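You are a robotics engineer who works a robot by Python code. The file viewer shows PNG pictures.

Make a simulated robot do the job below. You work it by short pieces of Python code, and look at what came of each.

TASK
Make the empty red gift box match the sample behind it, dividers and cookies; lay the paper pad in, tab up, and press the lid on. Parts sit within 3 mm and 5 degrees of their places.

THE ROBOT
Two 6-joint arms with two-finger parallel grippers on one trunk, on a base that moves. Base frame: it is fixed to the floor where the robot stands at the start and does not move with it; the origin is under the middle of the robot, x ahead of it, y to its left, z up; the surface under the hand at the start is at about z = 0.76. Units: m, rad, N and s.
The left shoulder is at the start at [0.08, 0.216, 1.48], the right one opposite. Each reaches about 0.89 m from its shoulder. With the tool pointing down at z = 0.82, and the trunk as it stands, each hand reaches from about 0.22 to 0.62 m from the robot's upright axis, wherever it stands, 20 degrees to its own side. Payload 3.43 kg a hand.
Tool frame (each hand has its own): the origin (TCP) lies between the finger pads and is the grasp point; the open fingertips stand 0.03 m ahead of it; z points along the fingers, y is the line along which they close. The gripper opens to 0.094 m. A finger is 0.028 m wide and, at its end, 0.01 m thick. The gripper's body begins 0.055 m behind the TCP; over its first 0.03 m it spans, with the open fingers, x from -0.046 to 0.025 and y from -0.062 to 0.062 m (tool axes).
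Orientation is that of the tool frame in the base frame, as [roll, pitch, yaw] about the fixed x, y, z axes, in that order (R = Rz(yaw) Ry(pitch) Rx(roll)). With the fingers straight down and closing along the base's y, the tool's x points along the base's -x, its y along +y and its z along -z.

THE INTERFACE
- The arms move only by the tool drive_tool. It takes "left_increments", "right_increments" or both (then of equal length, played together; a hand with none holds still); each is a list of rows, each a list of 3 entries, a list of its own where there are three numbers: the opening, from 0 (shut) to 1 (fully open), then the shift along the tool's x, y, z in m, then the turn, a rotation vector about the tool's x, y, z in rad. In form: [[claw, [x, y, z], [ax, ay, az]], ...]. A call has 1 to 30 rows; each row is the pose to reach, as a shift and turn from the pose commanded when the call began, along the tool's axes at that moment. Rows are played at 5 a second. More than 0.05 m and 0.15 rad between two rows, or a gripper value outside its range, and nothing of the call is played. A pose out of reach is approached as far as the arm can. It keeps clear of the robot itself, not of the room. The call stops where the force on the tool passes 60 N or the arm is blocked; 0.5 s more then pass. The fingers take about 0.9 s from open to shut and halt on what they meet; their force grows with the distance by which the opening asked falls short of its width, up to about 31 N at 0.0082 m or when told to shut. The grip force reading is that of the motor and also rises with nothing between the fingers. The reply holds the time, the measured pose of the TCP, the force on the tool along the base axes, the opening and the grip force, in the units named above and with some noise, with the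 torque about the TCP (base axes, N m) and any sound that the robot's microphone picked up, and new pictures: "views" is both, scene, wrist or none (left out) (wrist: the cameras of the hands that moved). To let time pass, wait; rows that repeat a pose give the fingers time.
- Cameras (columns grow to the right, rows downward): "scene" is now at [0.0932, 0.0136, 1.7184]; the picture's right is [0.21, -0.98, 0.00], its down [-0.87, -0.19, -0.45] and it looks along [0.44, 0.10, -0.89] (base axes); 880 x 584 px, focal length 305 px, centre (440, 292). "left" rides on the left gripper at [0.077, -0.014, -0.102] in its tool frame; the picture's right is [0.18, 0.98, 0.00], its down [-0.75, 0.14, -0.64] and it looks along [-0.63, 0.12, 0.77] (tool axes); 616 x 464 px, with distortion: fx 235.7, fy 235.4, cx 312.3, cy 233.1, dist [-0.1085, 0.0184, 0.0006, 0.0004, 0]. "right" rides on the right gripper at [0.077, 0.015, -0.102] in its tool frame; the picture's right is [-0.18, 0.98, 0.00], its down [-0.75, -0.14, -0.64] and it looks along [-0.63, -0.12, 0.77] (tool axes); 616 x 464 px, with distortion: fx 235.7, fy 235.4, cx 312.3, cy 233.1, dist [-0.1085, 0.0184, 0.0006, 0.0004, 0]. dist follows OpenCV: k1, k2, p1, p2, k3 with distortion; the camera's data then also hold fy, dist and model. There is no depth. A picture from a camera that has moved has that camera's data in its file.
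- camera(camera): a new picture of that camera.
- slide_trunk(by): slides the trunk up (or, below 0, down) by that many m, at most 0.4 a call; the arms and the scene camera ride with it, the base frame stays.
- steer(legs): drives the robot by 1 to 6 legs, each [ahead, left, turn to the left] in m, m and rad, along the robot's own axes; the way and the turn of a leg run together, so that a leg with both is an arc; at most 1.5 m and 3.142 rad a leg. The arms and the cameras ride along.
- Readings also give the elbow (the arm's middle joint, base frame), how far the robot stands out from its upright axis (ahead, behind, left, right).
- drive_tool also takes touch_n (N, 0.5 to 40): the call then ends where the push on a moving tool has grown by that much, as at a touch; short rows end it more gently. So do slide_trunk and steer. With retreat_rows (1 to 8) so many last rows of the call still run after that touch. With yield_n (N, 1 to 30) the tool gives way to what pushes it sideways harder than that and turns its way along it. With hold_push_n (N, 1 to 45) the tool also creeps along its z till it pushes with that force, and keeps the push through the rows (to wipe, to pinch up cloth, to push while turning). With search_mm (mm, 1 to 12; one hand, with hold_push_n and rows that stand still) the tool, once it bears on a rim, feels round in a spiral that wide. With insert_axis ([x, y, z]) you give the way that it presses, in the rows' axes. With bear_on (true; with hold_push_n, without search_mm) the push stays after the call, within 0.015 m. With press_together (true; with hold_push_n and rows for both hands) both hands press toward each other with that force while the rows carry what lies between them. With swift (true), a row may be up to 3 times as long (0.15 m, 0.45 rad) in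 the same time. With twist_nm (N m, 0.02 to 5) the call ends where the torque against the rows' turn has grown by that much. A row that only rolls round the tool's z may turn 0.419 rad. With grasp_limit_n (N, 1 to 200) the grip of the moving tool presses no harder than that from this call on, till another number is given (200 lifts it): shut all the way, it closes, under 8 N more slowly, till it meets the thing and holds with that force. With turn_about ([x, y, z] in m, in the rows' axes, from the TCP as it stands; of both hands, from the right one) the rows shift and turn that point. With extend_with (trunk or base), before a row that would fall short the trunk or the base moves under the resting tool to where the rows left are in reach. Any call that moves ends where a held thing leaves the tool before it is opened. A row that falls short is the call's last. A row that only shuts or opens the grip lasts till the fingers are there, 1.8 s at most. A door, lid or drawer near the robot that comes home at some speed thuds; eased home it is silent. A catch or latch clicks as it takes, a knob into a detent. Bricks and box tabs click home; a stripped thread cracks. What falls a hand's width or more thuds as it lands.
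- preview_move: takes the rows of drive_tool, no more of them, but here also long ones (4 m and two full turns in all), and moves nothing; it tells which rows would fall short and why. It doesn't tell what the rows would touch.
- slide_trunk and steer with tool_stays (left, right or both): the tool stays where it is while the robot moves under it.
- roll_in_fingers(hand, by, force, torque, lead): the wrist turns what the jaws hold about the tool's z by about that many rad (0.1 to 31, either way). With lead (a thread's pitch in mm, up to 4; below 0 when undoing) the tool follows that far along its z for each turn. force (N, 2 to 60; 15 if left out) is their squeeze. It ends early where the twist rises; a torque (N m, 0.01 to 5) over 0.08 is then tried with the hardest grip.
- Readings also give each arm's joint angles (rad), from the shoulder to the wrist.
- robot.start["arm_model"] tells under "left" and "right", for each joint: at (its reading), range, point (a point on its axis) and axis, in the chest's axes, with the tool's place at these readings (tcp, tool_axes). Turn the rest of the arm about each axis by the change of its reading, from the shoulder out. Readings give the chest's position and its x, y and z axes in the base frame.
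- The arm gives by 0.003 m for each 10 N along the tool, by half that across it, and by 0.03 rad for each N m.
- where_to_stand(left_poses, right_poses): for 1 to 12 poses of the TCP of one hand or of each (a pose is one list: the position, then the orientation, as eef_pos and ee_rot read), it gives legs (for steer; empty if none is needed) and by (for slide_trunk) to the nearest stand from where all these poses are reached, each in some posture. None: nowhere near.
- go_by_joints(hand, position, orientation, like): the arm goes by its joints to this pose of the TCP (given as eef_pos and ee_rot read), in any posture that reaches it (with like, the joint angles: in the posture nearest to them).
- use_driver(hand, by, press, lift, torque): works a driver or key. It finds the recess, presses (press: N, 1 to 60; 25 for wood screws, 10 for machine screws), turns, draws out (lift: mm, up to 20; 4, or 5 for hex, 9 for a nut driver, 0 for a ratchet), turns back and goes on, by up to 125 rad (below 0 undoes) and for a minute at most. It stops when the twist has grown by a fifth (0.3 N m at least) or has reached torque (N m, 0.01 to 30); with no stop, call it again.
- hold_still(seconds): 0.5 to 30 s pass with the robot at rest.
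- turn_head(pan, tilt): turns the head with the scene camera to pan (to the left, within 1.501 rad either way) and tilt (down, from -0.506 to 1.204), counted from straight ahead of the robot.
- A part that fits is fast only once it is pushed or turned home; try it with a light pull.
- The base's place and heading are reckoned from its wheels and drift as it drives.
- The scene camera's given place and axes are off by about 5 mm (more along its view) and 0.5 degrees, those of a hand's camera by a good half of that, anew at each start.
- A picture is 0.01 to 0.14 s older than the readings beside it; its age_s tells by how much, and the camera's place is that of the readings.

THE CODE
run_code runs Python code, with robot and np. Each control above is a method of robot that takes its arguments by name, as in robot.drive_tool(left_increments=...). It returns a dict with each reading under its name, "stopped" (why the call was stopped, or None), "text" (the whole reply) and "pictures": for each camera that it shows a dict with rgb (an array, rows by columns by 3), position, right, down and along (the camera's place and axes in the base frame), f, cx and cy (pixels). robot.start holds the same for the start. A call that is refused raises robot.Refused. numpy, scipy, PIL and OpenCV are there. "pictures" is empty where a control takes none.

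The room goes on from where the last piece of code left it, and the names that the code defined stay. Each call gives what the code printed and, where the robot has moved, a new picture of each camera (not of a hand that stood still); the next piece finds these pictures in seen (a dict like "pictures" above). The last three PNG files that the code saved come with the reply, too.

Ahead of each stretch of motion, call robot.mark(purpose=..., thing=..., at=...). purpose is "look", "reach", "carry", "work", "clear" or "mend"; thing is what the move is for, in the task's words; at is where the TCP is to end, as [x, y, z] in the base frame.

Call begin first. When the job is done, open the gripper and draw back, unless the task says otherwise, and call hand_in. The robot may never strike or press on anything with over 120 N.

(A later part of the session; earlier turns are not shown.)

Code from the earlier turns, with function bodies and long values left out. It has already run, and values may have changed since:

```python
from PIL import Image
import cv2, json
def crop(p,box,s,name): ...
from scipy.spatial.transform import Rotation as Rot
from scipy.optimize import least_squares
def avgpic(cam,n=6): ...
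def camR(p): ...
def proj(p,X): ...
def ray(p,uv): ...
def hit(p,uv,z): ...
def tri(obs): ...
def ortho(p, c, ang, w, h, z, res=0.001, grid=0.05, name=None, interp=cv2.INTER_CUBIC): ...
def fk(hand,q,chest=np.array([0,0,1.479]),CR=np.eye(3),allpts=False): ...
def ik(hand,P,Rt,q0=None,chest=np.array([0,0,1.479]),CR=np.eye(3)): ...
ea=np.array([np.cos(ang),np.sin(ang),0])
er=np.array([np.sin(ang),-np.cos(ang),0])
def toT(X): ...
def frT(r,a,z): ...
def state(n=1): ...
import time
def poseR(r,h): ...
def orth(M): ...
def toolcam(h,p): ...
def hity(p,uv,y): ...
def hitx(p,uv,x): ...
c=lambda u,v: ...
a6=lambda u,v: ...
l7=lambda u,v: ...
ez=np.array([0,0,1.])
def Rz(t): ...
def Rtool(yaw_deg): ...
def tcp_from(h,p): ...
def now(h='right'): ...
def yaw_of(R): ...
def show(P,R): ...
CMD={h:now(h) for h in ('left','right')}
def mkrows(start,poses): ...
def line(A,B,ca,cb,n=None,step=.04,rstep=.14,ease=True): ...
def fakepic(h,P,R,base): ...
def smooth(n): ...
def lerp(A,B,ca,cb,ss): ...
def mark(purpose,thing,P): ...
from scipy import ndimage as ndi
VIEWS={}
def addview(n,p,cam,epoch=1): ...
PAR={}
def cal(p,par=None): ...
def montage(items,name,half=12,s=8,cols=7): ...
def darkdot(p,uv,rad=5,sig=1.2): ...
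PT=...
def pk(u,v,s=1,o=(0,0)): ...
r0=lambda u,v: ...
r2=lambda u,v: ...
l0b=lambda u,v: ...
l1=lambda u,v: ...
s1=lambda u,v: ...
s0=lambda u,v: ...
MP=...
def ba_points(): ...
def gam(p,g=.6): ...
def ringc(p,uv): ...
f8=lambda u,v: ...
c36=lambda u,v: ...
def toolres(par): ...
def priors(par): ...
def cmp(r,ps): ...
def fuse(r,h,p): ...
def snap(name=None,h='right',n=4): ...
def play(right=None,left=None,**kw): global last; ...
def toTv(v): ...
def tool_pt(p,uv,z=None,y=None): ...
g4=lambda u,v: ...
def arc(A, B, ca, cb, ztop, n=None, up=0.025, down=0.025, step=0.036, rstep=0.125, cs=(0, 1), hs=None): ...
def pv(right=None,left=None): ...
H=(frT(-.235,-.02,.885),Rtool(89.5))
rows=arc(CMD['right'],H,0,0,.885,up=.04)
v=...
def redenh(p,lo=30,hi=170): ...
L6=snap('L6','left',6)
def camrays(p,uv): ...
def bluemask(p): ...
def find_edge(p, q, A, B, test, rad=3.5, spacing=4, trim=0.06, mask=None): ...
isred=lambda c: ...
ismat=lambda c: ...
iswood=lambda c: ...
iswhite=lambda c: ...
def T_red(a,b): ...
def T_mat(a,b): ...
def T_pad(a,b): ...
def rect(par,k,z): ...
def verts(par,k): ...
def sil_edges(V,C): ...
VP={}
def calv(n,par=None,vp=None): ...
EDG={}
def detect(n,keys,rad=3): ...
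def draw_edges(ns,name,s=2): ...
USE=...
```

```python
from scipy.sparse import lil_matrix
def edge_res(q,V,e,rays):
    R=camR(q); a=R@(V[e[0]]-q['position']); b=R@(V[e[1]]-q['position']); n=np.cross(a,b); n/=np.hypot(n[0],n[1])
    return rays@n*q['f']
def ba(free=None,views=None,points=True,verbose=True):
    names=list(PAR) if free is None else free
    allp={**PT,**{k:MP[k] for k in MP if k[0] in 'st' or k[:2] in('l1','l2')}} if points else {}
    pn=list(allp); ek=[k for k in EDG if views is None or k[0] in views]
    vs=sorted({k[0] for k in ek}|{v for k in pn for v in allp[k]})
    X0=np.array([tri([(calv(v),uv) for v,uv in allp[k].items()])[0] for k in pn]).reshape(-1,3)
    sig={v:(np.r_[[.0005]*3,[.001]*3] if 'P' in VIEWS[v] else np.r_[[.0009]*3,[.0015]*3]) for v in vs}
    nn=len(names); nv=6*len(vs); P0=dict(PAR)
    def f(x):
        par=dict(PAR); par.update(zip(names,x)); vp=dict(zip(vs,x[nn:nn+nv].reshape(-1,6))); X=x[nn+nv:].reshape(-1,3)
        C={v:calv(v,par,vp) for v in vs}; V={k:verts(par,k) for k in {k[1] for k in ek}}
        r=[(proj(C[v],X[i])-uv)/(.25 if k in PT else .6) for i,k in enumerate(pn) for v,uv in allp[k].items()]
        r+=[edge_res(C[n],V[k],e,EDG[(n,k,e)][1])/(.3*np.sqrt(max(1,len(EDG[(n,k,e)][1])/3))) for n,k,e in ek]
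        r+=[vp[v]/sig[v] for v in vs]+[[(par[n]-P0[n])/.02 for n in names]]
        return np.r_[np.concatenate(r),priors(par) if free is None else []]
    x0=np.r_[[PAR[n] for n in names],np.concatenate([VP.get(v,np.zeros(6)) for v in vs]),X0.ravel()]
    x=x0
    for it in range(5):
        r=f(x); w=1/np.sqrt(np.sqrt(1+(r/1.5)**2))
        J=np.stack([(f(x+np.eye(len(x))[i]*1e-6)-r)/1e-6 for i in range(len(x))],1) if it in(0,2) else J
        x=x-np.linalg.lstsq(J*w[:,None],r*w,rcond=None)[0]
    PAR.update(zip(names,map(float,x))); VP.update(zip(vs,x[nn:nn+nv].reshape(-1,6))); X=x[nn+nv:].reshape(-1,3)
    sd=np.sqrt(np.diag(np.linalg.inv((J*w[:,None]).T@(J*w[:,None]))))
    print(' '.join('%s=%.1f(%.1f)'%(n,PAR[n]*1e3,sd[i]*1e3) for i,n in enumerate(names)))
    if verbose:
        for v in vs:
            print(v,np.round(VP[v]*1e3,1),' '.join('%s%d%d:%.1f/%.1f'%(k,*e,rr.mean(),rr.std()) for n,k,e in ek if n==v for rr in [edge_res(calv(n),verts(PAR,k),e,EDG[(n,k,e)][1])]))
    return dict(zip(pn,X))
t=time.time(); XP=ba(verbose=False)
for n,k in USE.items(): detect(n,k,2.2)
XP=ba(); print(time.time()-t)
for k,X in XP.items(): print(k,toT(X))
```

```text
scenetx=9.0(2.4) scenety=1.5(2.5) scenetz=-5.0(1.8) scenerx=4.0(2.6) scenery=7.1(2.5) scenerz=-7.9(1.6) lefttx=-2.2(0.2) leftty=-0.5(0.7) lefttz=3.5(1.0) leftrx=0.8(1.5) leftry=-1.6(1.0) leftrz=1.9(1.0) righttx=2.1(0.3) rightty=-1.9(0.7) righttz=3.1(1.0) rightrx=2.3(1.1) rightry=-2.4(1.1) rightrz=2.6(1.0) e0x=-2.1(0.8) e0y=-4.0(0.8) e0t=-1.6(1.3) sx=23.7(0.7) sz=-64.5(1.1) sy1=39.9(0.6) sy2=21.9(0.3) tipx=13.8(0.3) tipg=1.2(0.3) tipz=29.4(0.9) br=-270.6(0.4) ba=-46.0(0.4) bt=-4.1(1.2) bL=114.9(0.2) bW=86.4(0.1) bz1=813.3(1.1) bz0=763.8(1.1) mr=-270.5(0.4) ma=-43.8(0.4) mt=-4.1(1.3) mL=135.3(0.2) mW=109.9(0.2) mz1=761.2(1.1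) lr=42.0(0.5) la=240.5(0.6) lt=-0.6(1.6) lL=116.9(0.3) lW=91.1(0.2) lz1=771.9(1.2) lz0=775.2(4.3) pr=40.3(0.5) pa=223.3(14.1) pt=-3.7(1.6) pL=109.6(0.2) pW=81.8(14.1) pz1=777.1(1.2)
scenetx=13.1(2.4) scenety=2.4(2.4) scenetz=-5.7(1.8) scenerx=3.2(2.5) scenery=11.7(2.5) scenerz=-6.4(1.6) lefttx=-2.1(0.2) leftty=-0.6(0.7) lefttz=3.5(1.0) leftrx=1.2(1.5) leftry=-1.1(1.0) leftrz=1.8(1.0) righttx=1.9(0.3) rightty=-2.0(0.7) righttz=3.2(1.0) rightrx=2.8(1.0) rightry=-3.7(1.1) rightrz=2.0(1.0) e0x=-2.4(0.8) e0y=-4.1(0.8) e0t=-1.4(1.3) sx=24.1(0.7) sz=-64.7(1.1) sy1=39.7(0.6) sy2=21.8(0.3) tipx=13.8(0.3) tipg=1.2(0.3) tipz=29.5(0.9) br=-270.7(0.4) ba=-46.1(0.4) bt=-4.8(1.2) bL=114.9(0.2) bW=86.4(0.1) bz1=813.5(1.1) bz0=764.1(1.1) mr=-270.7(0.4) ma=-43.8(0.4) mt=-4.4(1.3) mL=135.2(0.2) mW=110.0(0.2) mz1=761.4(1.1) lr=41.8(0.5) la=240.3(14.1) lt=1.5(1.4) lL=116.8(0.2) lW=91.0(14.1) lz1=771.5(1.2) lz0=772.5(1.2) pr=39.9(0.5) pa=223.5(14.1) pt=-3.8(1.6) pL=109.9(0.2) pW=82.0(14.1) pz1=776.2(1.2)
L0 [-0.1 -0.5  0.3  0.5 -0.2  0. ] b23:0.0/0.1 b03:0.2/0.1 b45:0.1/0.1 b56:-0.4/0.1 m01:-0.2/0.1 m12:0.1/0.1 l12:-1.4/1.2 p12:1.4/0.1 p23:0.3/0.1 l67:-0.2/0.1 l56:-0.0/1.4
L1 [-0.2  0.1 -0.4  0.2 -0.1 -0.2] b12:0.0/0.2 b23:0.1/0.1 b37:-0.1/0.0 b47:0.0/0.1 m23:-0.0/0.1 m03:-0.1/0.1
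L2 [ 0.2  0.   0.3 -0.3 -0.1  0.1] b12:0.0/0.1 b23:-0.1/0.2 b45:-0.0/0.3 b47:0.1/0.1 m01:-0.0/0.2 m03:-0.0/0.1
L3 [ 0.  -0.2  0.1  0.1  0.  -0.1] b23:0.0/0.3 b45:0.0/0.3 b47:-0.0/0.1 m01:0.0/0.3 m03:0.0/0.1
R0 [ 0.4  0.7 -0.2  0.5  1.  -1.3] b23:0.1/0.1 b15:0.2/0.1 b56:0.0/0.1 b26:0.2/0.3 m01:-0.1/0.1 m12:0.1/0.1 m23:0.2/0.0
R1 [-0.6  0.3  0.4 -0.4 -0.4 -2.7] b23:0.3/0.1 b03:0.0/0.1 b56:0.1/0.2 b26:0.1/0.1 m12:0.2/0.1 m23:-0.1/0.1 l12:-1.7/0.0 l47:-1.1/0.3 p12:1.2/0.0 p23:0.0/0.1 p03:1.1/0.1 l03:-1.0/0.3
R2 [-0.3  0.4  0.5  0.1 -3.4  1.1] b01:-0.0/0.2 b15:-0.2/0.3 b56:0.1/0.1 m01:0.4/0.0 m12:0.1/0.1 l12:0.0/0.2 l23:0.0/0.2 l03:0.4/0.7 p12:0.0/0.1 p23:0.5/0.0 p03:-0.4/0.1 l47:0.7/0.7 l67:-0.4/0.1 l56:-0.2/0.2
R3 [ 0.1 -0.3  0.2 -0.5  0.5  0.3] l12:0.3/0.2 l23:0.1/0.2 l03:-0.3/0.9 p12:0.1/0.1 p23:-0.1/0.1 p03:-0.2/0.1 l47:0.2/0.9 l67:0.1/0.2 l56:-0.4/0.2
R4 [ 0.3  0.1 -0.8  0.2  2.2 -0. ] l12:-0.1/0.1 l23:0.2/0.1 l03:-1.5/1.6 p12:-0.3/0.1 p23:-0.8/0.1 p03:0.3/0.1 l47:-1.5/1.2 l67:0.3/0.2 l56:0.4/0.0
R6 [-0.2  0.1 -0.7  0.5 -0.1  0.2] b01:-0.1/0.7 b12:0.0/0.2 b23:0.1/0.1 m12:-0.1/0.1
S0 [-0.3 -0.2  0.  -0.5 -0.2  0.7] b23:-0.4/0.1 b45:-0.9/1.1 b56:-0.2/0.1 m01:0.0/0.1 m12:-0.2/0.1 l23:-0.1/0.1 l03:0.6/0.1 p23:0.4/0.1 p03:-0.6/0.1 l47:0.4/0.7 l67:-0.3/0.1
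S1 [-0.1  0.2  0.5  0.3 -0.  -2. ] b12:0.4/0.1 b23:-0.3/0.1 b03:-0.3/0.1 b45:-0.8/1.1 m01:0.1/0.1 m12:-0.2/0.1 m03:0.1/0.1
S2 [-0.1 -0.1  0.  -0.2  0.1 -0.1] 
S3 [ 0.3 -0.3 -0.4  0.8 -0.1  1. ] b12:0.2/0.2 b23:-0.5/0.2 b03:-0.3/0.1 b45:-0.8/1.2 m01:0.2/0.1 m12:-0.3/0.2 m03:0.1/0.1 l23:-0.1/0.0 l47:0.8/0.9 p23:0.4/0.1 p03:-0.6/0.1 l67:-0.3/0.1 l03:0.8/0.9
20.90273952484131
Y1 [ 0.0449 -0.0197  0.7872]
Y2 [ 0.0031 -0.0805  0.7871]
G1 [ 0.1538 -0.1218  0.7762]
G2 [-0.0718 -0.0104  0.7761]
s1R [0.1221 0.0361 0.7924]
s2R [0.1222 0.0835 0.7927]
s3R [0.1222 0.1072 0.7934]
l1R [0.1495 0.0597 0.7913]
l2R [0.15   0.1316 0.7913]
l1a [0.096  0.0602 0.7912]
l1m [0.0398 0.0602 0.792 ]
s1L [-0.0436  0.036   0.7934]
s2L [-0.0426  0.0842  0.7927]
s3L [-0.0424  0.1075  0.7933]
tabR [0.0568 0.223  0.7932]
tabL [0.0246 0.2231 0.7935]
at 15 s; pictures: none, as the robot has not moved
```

```python
for k in list(EDG):
    if k[1] in 'lp' or (k[0][0]=='S' and k[2]==(4,5)): del EDG[k]
XP=ba()
for k,X in XP.items(): print(k,toT(X))
def boxframe():
    c,s=np.cos(PAR['bt']),np.sin(PAR['bt']); return frT(PAR['br'],PAR['ba'],0),c*er+s*ea,-s*er+c*ea
def toB(X): o,u,w=boxframe(); X=np.asarray(X); return np.stack([(X-o)@u,(X-o)@w,X[...,2]],-1)
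def frB(x,y,z): o,u,w=boxframe(); return o+x*u+y*w+z*ez
q=calv('R6'); g10=lambda u,v:pk(u,v,10,(265,20)); h10=lambda u,v:pk(u,v,10,(345,230))
for z in (.776,.781):
    print(z,[toB(hit(q,uv,z)).round(4).tolist() for uv in (g10(212,420),g10(292,400),g10(997,255),g10(1095,245),h10(297,288),h10(345,282))])
print('rim',[toB(hit(q,uv,PAR['bz1'])) for uv in (g10(700,165),g10(706,228))])
```

```text
scenetx=3.6(3.0) scenety=2.9(3.5) scenetz=-4.6(1.9) scenerx=1.9(3.6) scenery=1.3(3.1) scenerz=-8.8(1.9) lefttx=-2.1(0.3) leftty=-0.8(0.7) lefttz=3.2(1.1) leftrx=2.2(1.7) leftry=-1.2(1.1) leftrz=2.2(1.0) righttx=2.1(0.3) rightty=-2.2(0.7) righttz=2.9(1.1) rightrx=4.5(1.4) rightry=-2.6(1.2) rightrz=2.6(1.1) e0x=-2.6(0.8) e0y=-3.8(0.8) e0t=-1.9(1.3) sx=23.9(0.8) sz=-64.6(1.1) sy1=40.0(0.6) sy2=21.9(0.3) tipx=13.9(0.3) tipg=1.3(0.3) tipz=29.4(0.9) br=-270.6(0.4) ba=-46.1(0.4) bt=-4.7(1.2) bL=114.8(0.2) bW=86.4(0.1) bz1=813.9(1.2) bz0=764.1(1.2) mr=-270.6(0.4) ma=-43.8(0.4) mt=-4.0(1.3) mL=135.2(0.2) mW=110.0(0.2) mz1=761.4(1.2) lr=41.8(20.0) la=240.3(20.0) lt=1.5(20.0) lL=116.8(20.0) lW=91.0(20.0) lz1=771.5(20.0) lz0=772.5(20.0) pr=39.9(20.0) pa=223.5(20.0) pt=-3.8(20.0) pL=109.9(20.0) pW=82.0(20.0) pz1=776.2(20.0)
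L0 [-0.1 -0.7  0.4  0.1 -0.3  0.3] b23:0.1/0.1 b03:0.2/0.1 b45:0.1/0.1 b56:-0.4/0.1 m01:-0.1/0.1 m12:0.1/0.1
L1 [-0.2  0.2 -0.3  0.2  0.  -0.2] b12:0.0/0.2 b23:0.1/0.1 b37:-0.0/0.0 b47:0.0/0.1 m23:-0.0/0.1 m03:-0.1/0.1
L2 [ 0.2  0.1  0.2 -0.3 -0.  -0. ] b12:0.0/0.2 b23:-0.1/0.2 b45:-0.1/0.3 b47:0.1/0.1 m01:0.0/0.2 m03:-0.0/0.1
L3 [ 0.1 -0.2  0.   0.2 -0.  -0.1] b23:-0.0/0.3 b45:-0.1/0.3 b47:0.0/0.1 m01:0.1/0.3 m03:0.0/0.1
R0 [ 0.5  0.6 -0.1  0.6  1.2 -1.1] b23:0.0/0.1 b15:0.2/0.1 b56:0.0/0.1 b26:0.1/0.3 m01:-0.1/0.1 m12:0.1/0.0 m23:0.2/0.0
R1 [-0.5  0.3  0.7  0.3 -0.2 -1.6] b23:0.1/0.2 b03:0.0/0.1 b56:-0.0/0.2 b26:0.1/0.1 m12:0.1/0.1 m23:-0.1/0.1
R2 [ 0.1  0.2  0.1  0.4 -0.7  0.5] b01:-0.2/0.2 b15:-0.2/0.3 b56:0.1/0.1 m01:0.4/0.0 m12:0.2/0.1
R3 [-0.  -0.3  0.2 -0.3 -0.   0.3] 
R4 [ 0.   0.  -0.4  0.   0.1  0.3] 
R6 [-0.2  0.2 -0.5  0.3  0.   0.3] b01:-0.1/0.7 b12:0.1/0.1 b23:0.1/0.1 m12:-0.1/0.1
S0 [-0.3  0.1  0.1  0.1  0.6  0.4] b23:-0.2/0.1 b56:-0.0/0.1 m01:-0.2/0.0 m12:-0.0/0.0
S1 [ 0.  -0.  -0.1  0.1 -0.1 -0.3] b12:0.2/0.1 b23:-0.2/0.1 b03:-0.3/0.1 m01:-0.1/0.1 m12:-0.1/0.1 m03:0.2/0.0
S2 [ 0.  -0.   0.  -0.  -0.1  0. ] 
S3 [ 0.1 -0.2  0.  -0.3 -0.3 -0.4] b12:0.2/0.1 b23:-0.2/0.2 b03:-0.3/0.1 m01:-0.1/0.0 m12:-0.1/0.0 m03:0.1/0.1
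Y1 [ 0.045  -0.0197  0.7875]
Y2 [ 0.0032 -0.0805  0.7874]
G1 [ 0.1539 -0.122   0.7765]
G2 [-0.0716 -0.0104  0.7764]
s1R [0.1222 0.0361 0.7928]
s2R [0.1224 0.0835 0.7932]
s3R [0.1222 0.107  0.7939]
l1R [0.1495 0.0597 0.7919]
l2R [0.15   0.1314 0.7919]
l1a [0.0961 0.0603 0.7915]
l1m [0.0398 0.0602 0.7925]
s1L [-0.0436  0.0361  0.7938]
s2L [-0.0427  0.0843  0.7931]
s3L [-0.0425  0.1077  0.7937]
tabR [0.0569 0.2229 0.7937]
tabL [0.0248 0.2231 0.794 ]
0.776 [[0.106, 0.0317, 0.776], [0.1061, 0.0256, 0.776], [0.1062, -0.026, 0.776], [0.1057, -0.033, 0.776], [-0.1163, -0.0262, 0.776], [-0.1164, -0.0323, 0.776]]
0.781 [[0.1061, 0.0312, 0.781], [0.1062, 0.0252, 0.781], [0.1063, -0.0251, 0.781], [0.1059, -0.0319, 0.781], [-0.1108, -0.0253, 0.781], [-0.1109, -0.0312, 0.781]]
rim [array([ 0.1144, -0.0027,  0.8139]), array([ 0.1112, -0.0026,  0.8139])]
at 15 s; pictures: none, as the robot has not moved
```

```python
def toolview(p,z,x0=-.02,x1=.11,y0=-.02,y1=.02,res=.0001):
    q=cal(toolcam(p['cam'],p)); xs=np.arange(x1,x0,-res); ys=np.arange(y0,y1,res)
    X=np.stack([*np.meshgrid(xs,ys,indexing='ij'),np.full((len(xs),len(ys)),z)],-1)
    uv=proj(q,X).astype(np.float32); return cv2.remap(p['rgb'],uv[...,0],uv[...,1],cv2.INTER_CUBIC),xs,ys
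def strip(p,z,xr):
    im,xs,ys=toolview(p,z,y0=-.008,y1=.008); g=im.astype(float)[...,1]; out=[]
    for x in xr:
        i=np.argmin(abs(xs-x)); pr=g[max(i-15,0):i+15].mean(0); d=ndi.gaussian_filter1d(pr,2,order=1)
        pk_=[(round(ys[j]*1e3,1),int(round(d[j]*10))) for j in range(1,len(d)-1) if abs(d[j])>abs(d[j-1]) and abs(d[j])>=abs(d[j+1]) and abs(d[j])>.8]
        out.append((x,pk_))
    return out
v6=VIEWS['R6']
for o in strip(v6,.0193,[.02,.03,.04,.05,.063,.07,.085,.095]): print(o)
im,xs,ys=toolview(v6,.0193); im=im.copy()
for x in np.arange(-.01,.11,.01): i=np.argmin(abs(xs-x)); im[i,::6]=(0,255,255)
im[::6,200]=(0,255,255)
Image.fromarray(im).save('a.png')
crop(gam(L6,.9),(0,222,90,268),12,'b.png')
```

```text
(0.02, [(np.float64(-0.9), 68), (np.float64(1.3), -35), (np.float64(4.0), -43)])
(0.03, [(np.float64(-1.0), 94), (np.float64(1.3), -48), (np.float64(4.0), -56)])
(0.04, [(np.float64(-1.0), 102), (np.float64(1.2), -73), (np.float64(4.0), -64)])
(0.05, [(np.float64(-1.0), 118), (np.float64(1.3), -78), (np.float64(3.9), -50)])
(0.063, [(np.float64(-1.0), 126), (np.float64(1.2), -85), (np.float64(3.9), -58)])
(0.07, [(np.float64(-1.0), 145), (np.float64(0.3), 8), (np.float64(1.2), -96), (np.float64(3.9), -75)])
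(0.085, [(np.float64(-1.0), 130), (np.float64(1.2), -98), (np.float64(3.9), -46)])
(0.095, [(np.float64(-0.8), 47), (np.float64(1.2), -99), (np.float64(2.9), -10), (np.float64(3.8), 19), (np.float64(4.8), -9), (np.float64(6.4), -10), (np.float64(7.3), -10)])
at 15 s; pictures: a.png, b.png
```

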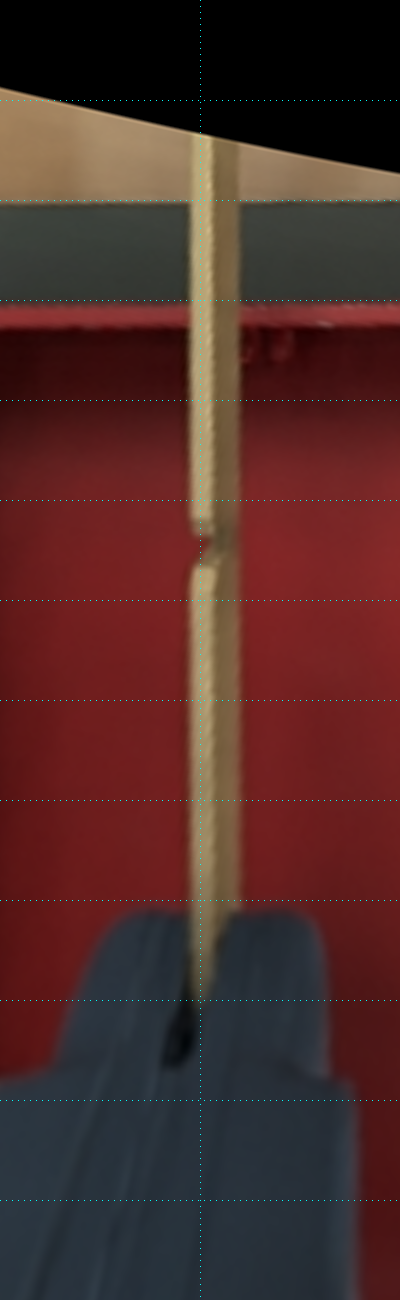

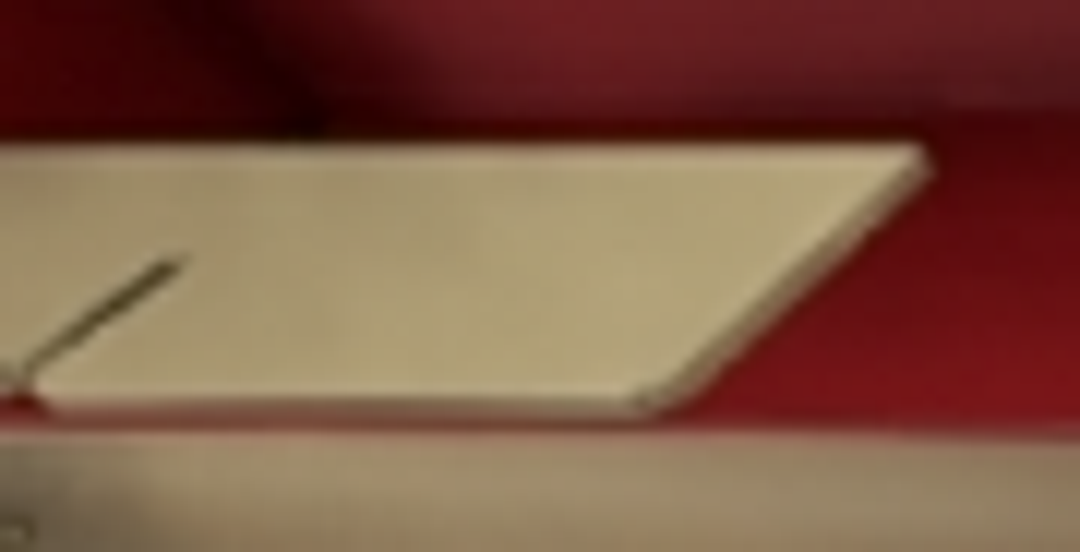

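```python
def handpose(n):
    p=VIEWS[n]; d=VP.get(n,np.zeros(6)); return p['P']+d[:3],Rot.from_rotvec(d[3:]).as_matrix()@p['R']
Ph,Rh=handpose('R6'); print(show(Ph,Rh),toB(Ph))
VP['L6']=VP['L3'].copy(); ql=cal(VIEWS['L6']); ql=calv('L3')
def hitplane(q,uv,P0,n): d=ray(q,uv); return q['position']+d*((P0-q['position'])@n)/(d@n)
b12=lambda u,v:pk(u,v,12,(0,222))
for nm,uv in [('botL',b12(918,143)),('topL',b12(640,402)),('slotTop',b12(15,385)),('slotBot',b12(182,258)),('bot',b12(10,143))]:
    X=hitplane(ql,uv,Ph+Rh[:,1]*.0011,Rh[:,1]); print(nm,Rh.T@(X-Ph))
```

```text
T=[-0.2364 -0.0184  0.884 ] yaw=89.39 tilt(r,a)=-0.13,-0.04 [0.0341 0.0279 0.884 ]
botL [-0.1113  0.0011  0.0434]
topL [-0.1117  0.0011  0.0164]
slotTop [-0.0587  0.0011  0.0174]
slotBot [-0.0571  0.0011  0.0305]
bot [-0.026   0.0011  0.0439]
at 15 s; pictures: none, as the robot has not moved
```

```python
def Rbox(y): return Rtool(y+np.degrees(PAR['bt']))
def locate(n,keys='bm',rad=4.5,free=()):
    VP[n]=np.zeros(6)
    for rd in (rad,2.):
        detect(n,keys,rd); ek=[k for k in EDG if k[0]==n]; sig=np.r_[[.0008]*3,[.0012]*3]
        V={k:verts(PAR,k) for k in keys}
        def f(x):
            q=calv(n,None,{n:x})
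            return np.concatenate([edge_res(q,V[k],e,EDG[(m,k,e)][1])/(.3*np.sqrt(max(1,len(EDG[(m,k,e)][1])/3))) for m,k,e in ek]+[x/sig])
        s=least_squares(f,VP[n],x_scale=1e-3,loss='soft_l1',f_scale=1.); VP[n]=s.x
    q=calv(n); Ph,Rh=handpose(n)
    # rotation acts about the camera, so move the TCP with it
    Rd=Rot.from_rotvec(VP[n][3:]).as_matrix(); c0=cal(VIEWS[n])['position']; Ph=c0+VP[n][:3]+Rd@(VIEWS[n]['P']-c0)
    print(n,'adj',np.round(VP[n]*1e3,1),' '.join('%s%d%d[%d]:%.1f/%.1f'%(k,*e,len(rr),rr.mean(),rr.std()) for m,k,e in ek for rr in [edge_res(q,V[k],e,EDG[(m,k,e)][1])]))
    print('  box xyz',toB(Ph),'yaw rel %.2f'%(yaw_of(Rh)-np.degrees(PAR['bt'])),show(Ph,Rh))
    return Ph,Rh
CMD['right']=locate('R6')
Tg=(frB(.0008,.0283,.868),Rbox(90))
mark('carry','long divider',frB(.0008,.0283,.8125))
play(lerp(CMD['right'],Tg,0,0,[.35,.8,1]))
v=snap('R7'); M=locate('R7')
```

```text
R6 adj [-0.4  0.2 -0.3  0.3 -0.   0.1] b01[37]:-0.0/0.7 b12[63]:0.1/0.1 b23[41]:0.0/0.1 m12[32]:-0.1/0.1
  box xyz [0.0341 0.0278 0.8842] yaw rel 89.65 T=[-0.2364 -0.0185  0.8842] yaw=89.38 tilt(r,a)=-0.13,-0.03
right T=[-0.2672 -0.0176  0.8676] yaw=89.94 tilt(r,a)=-0.03,-0.11 err(mm) [ 2.4  0.2 -0.4] open 0.0014 grip 31.2 F [0.1 0.5 0.2] Tq [-0.03  0.01 -0.01] t 15.7
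R7 adj [-0.3  0.1  0.4  0.3  0.  -0. ] b01[31]:-0.0/0.2 b23[59]:-0.0/0.1
  box xyz [0.0032 0.0282 0.868 ] yaw rel 90.21 T=[-0.2672 -0.0179  0.868 ] yaw=89.94 tilt(r,a)=-0.05,-0.11
at 16 s; pictures: scene, right
```

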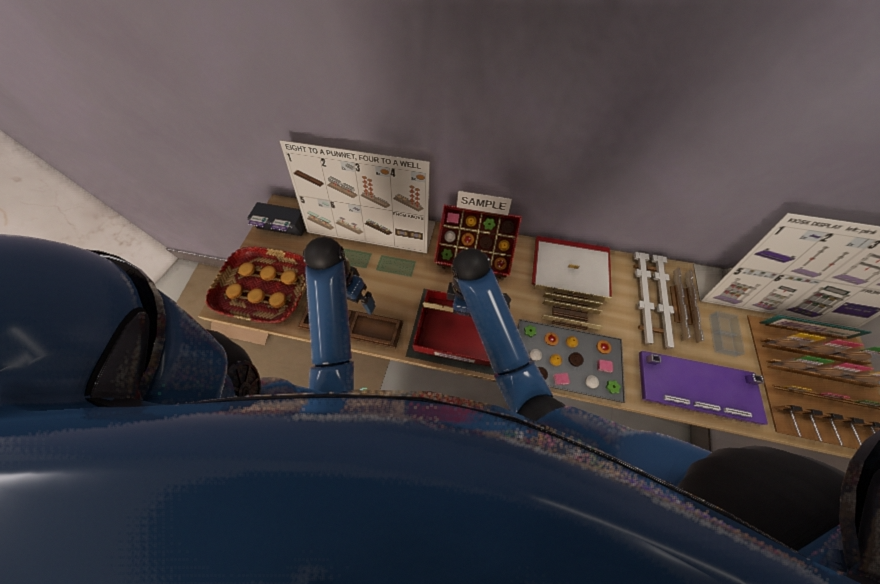

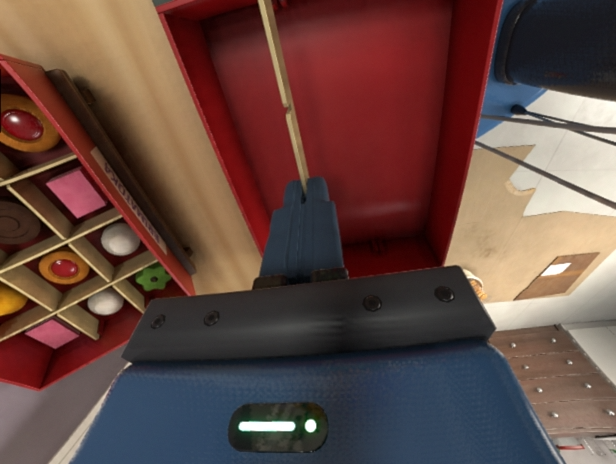

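```python
q=calv('R7'); V=verts(PAR,'b')
pts=find_edge(v,q,V[1],V[2],T_red,rad=4,spacing=2,trim=.005); print(len(pts))
im=cv2.resize(gam(v,.7)['rgb'][:60,140:320],None,fx=7,fy=7,interpolation=cv2.INTER_CUBIC)
for X in [frB(x,y,PAR['bz1']) for x in (.1148,.1118) for y in np.linspace(0.0,.0864,14)]+[frB(.106,y,.783) for y in (.0252,.0312)]:
    u=(proj(q,X)-[140,0]+.5)*7; cv2.circle(im,(int(u[0]),int(u[1])),2,(0,255,255),-1)
Image.fromarray(im).save('a.png')
print(show(*now()))
```

```text
2
T=[-0.2664 -0.0168  0.8678] yaw=90.05 tilt(r,a)=-0.00,-0.14
at 16 s; pictures: a.png
```

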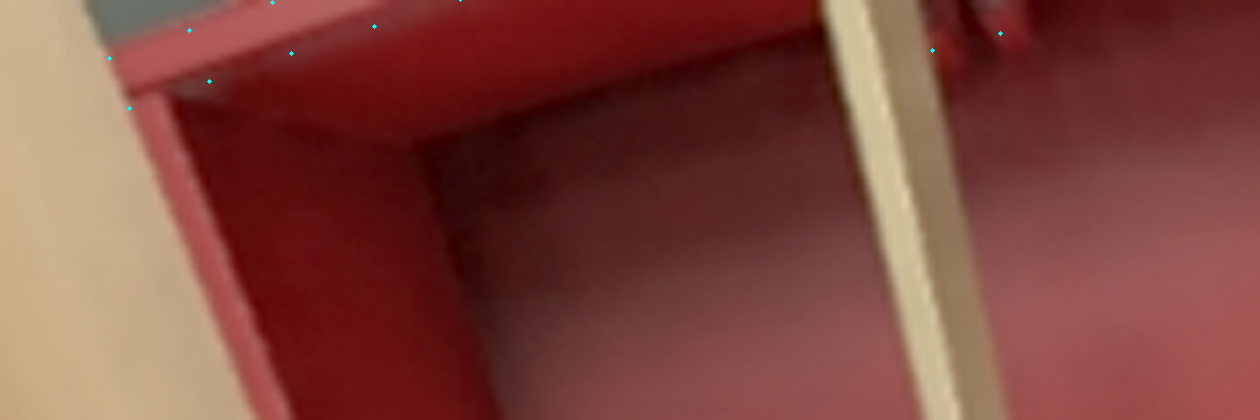

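```python
M=(M[0]-er*.0006,M[1]); CMD['right']=M
Rg=Rbox(90)
play([(frB(.0008,.0283,z),Rg,0) for z in (.865,.858,.848,.838)],touch_n=3,keep=True)
v=snap('R8'); M=locate('R8')
L8=snap('L8','left',4); crop(gam(L8,.8),(0,120,200,300),5,'a.png')
```

```text
right T=[-0.2708 -0.0177  0.8586] yaw=89.93 tilt(r,a)=0.18,-0.05 err(mm) [-1.2  0.1 20.6] open 0.0014 grip 31.4 F [-0.1 -0.1 -0.4] Tq [-0.01  0.01  0.02] t 17.0
STOPPED: stopped in row 3 (right hand): the force on the tool changed by as much as was asked; the commanded pose now lies on the row's line, as far along as the tool got
{'stopped in row 3 (right hand)': "the force on the tool changed by as much as was asked; the commanded pose now lies on the row's line, as far along as the tool got"}
R8 adj [-0.4  0.1 -0.8  0.5 -0.   0.7] b01[53]:-0.0/0.2 b23[64]:0.0/0.1
  box xyz [-0.0004  0.0279  0.8578] yaw rel 90.24 T=[-0.2709 -0.0182  0.8578] yaw=89.97 tilt(r,a)=0.15,-0.06
at 17 s; pictures: scene, right, a.png
```

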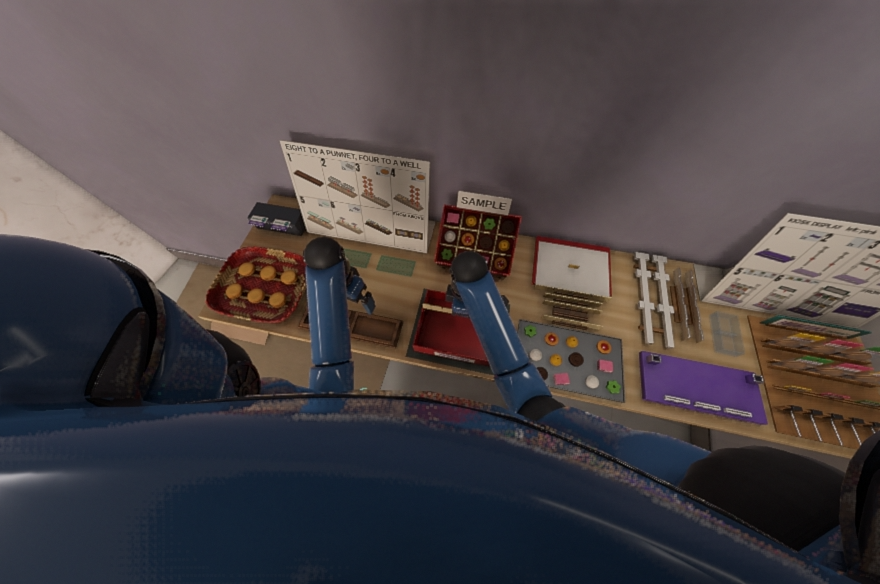

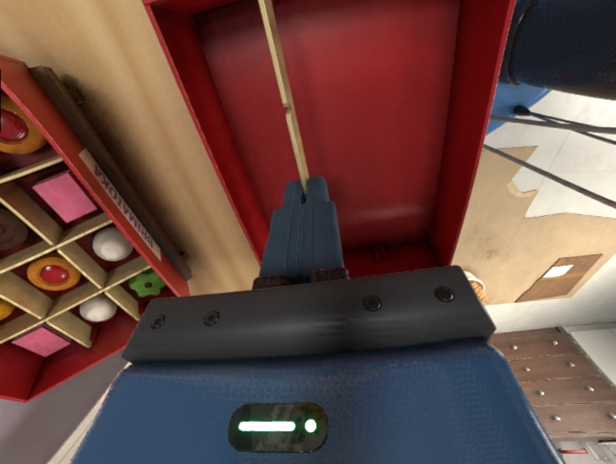

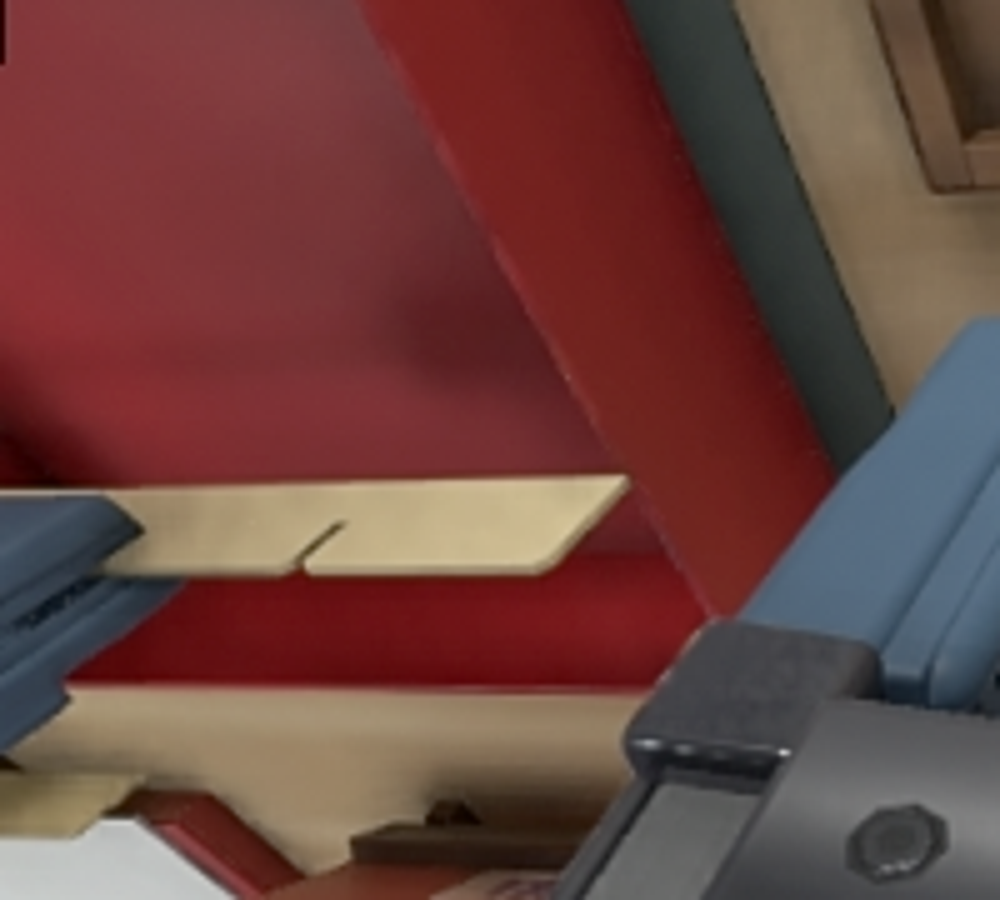

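```python
Ph,Rh=M; ql=calv('L3'); l5=lambda u,v:pk(u,v,5,(0,120))
for nm,uv in [('botL',l5(622,475)),('topL',l5(535,567)),('slotTop',l5(297,566)),('slotBot',l5(343,521)),('bot',l5(300,484)),('bot',l5(5,489))]:
    X=hitplane(ql,uv,Ph+Rh[:,1]*.0011,Rh[:,1]); print(nm,Rh.T@(X-Ph),toB(X))
im=cv2.resize(gam(L8,.7)['rgb'][190:250,60:160],None,fx=12,fy=12,interpolation=cv2.INTER_CUBIC)
for X in [frB(x,y,PAR['bz1']) for x in (-.1148,-.1122) for y in np.linspace(0.0,.0864,20)]:
    u=(proj(ql,X)-[60,190]+.5)*12; cv2.circle(im,(int(u[0]),int(u[1])),2,(0,255,255),-1)
Image.fromarray(im).save('a.png')
print(np.abs(VIEWS['R8']['rgb'][95:120,280:296].astype(float)-VIEWS['R7']['rgb'][95:120,280:296]).mean())
ims=[toolview(VIEWS[n],.0193,x0=.04,x1=.07,y0=-.006,y1=.008,res=.00005)[0] for n in ('R6','R7','R8')]
Image.fromarray(np.hstack(ims)).save('b.png')
```

```text
botL [-0.1105  0.0011  0.0425] [-0.1108  0.0263  0.815 ]
topL [-0.111   0.0011  0.0157] [-0.1113  0.0263  0.8418]
slotTop [-0.0584  0.0011  0.0171] [-0.0588  0.0265  0.8406]
slotBot [-0.0567  0.0011  0.0303] [-0.057   0.0265  0.8273]
bot [-0.0344  0.0011  0.0431] [-0.0346  0.0266  0.8147]
bot [0.0407 0.0011 0.0444] [0.0405 0.0269 0.8135]
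5.553333333333334
at 17 s; pictures: a.png, b.png
```

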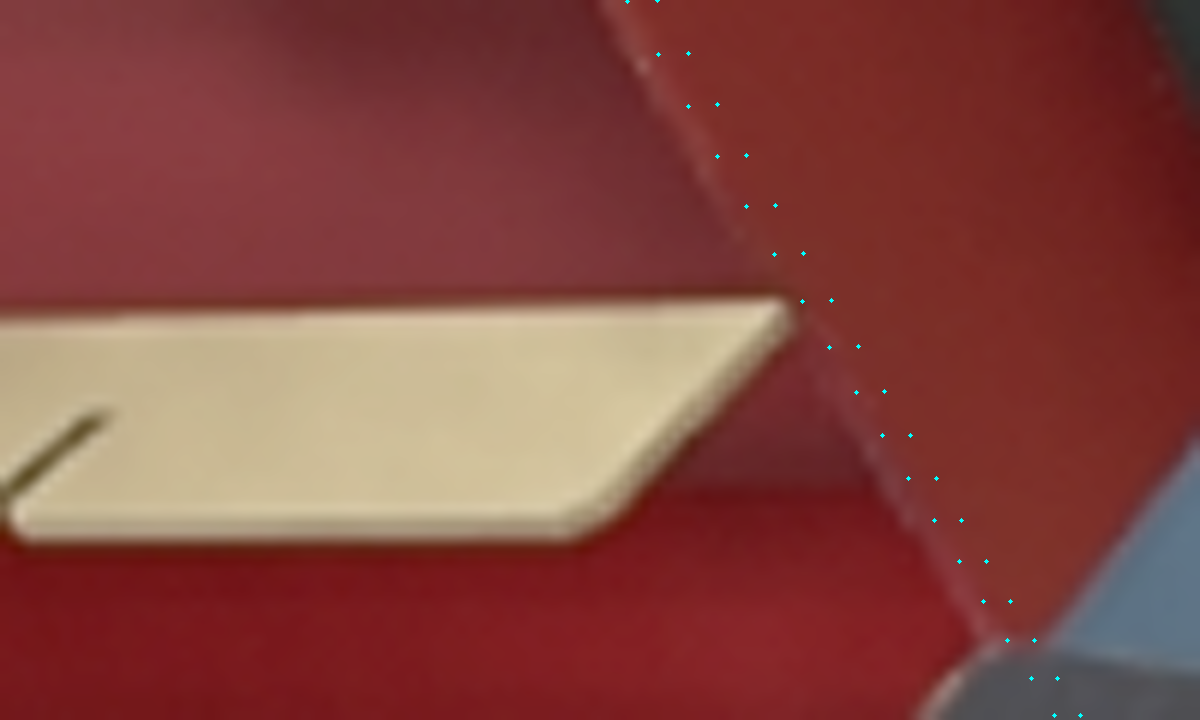

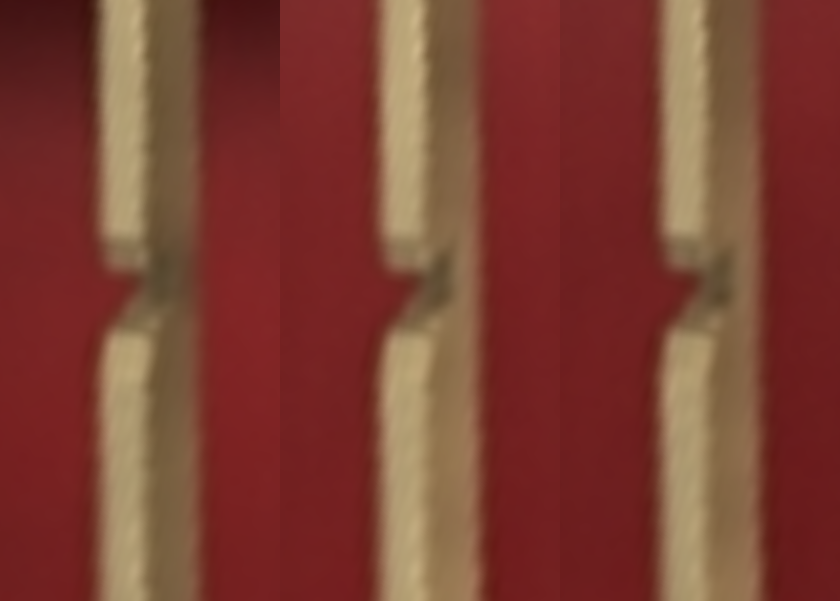

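```python
locate('L6'); locate('L8')
P,R=M; CMD['right']=M; Rg=Rbox(90)
b=toB(P)
play([(frB(b[0]+.0014,.0283,z),Rg,0) for z in (.8595,.858,.852,.845,.838)],touch_n=3,keep=True)
v=snap('R9'); M=locate('R9')
L9=snap('L9','left',4); crop(gam(L9,.8),(0,120,200,300),5,'a.png')
```

```text
L6 adj [ 0.  -0.2  0.5 -0.2  0.3  0.1] b23[18]:-0.1/0.5 b45[21]:0.0/0.3 b47[36]:0.0/0.1 m01[23]:-0.0/0.2 m03[39]:-0.0/0.1
  box xyz [-0.2913 -0.014   0.8845] yaw rel -11.44 T=[-0.562  -0.0587  0.8845] yaw=-11.71 tilt(r,a)=0.19,0.24
L8 adj [-0.1 -0.8 -0.3  0.5  0.3 -0.1] b23[27]:0.1/0.2 b45[21]:0.1/0.3 b47[35]:-0.0/0.1 m01[23]:-0.1/0.2 m03[39]:-0.0/0.1
  box xyz [-0.2912 -0.0138  0.8838] yaw rel -11.45 T=[-0.5618 -0.0585  0.8838] yaw=-11.71 tilt(r,a)=0.21,0.19
right T=[-0.2683 -0.019   0.8378] yaw=89.42 tilt(r,a)=0.06,0.48 err(mm) [ 1.2 -1.2 -0.2] open 0.0014 grip 31.0 F [-1.   1.5  0.3] Tq [ 0.02 -0.03  0.  ] t 18.6
R9 adj [-0.3  0.1 -0.1  0.6 -0.1  1.1] b01[56]:-0.0/0.3 b23[67]:0.0/0.1
  box xyz [0.0021 0.0267 0.8377] yaw rel 89.75 T=[-0.2684 -0.0194  0.8377] yaw=89.48 tilt(r,a)=0.03,0.47
at 19 s; pictures: scene, right, a.png
```

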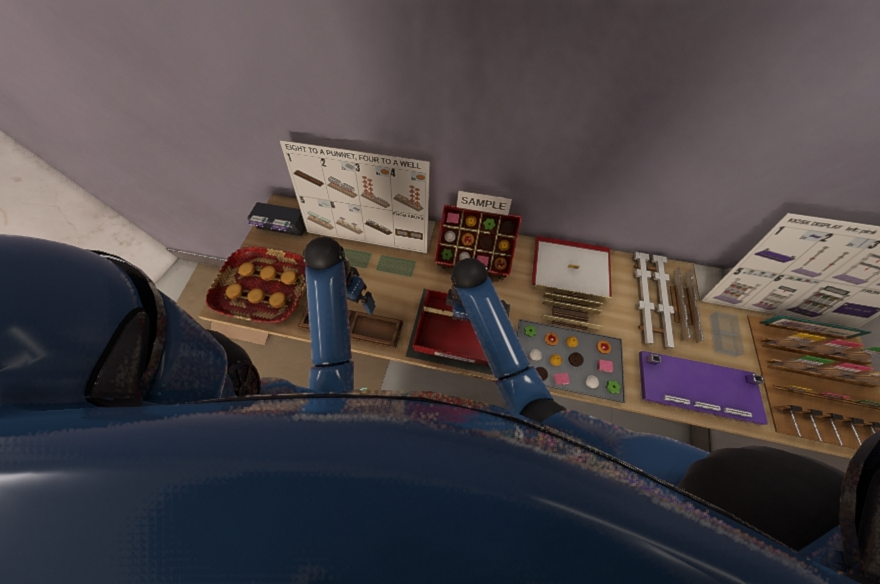

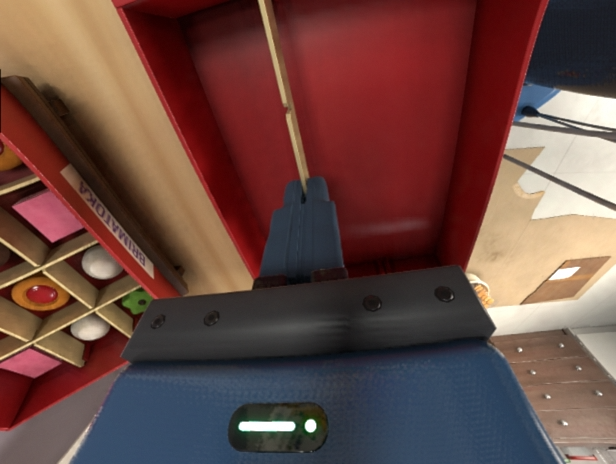

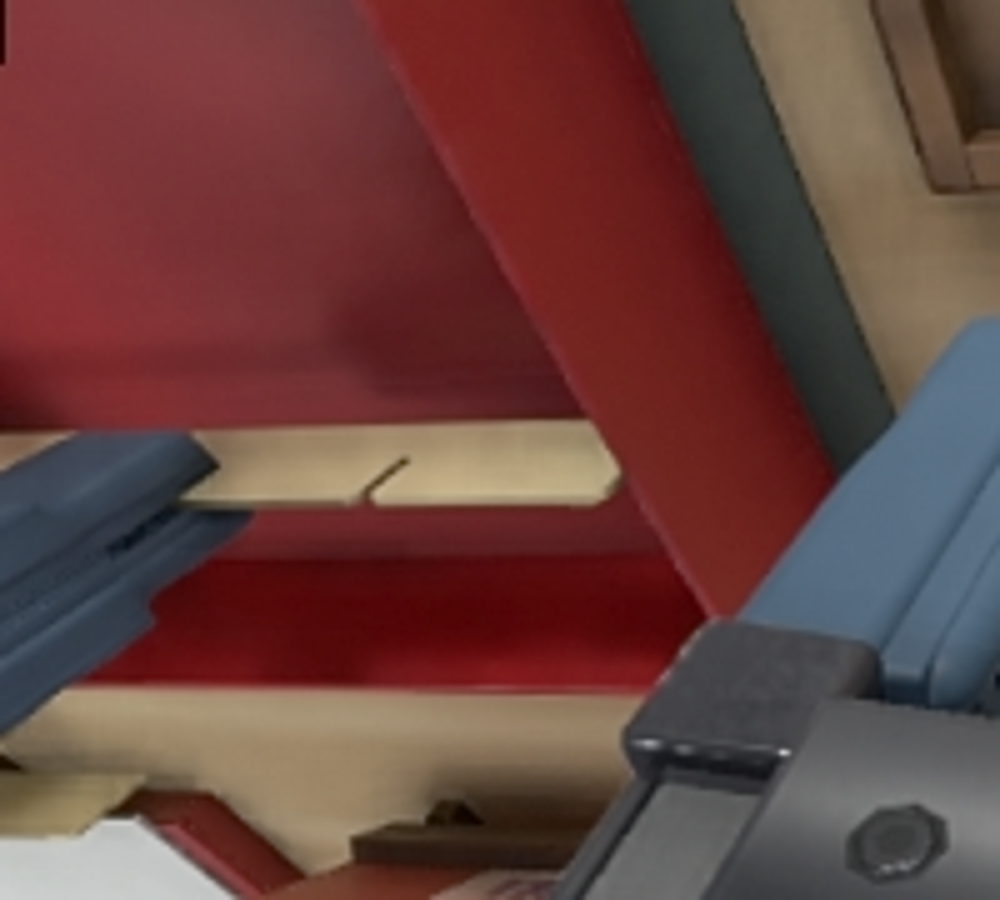

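```python
P,R=M; CMD['right']=M
Rg=Rz(np.radians(.2))@R
play([(frB(.0015,.0279,z),Rg,0) for z in (.835,.832,.829,.826,.822,.817,.812,.809)],touch_n=3,keep=True)
v=snap('R10'); M=locate('R10')
L9=snap('L10','left',4); crop(gam(L9,.8),(0,120,200,300),5,'a.png')
```

```text
right T=[-0.2693 -0.0168  0.8295] yaw=89.43 tilt(r,a)=0.10,0.41 err(mm) [-0.4  1.4 20.5] open 0.0014 grip 31.0 F [-0.1 -0.3 -1. ] Tq [0.   0.02 0.  ] t 20.1
STOPPED: stopped in row 5 (right hand): the force on the tool changed by as much as was asked; the commanded pose now lies on the row's line, as far along as the tool got
{'stopped in row 5 (right hand)': "the force on the tool changed by as much as was asked; the commanded pose now lies on the row's line, as far along as the tool got"}
R10 adj [-0.2  0.1 -0.2  0.9 -0.2  0.8] b01[60]:-0.0/0.3 b23[68]:-0.0/0.1
  box xyz [0.001  0.0291 0.8293] yaw rel 89.74 T=[-0.2695 -0.017   0.8293] yaw=89.47 tilt(r,a)=0.05,0.41
at 20 s; pictures: scene, right, a.png
```

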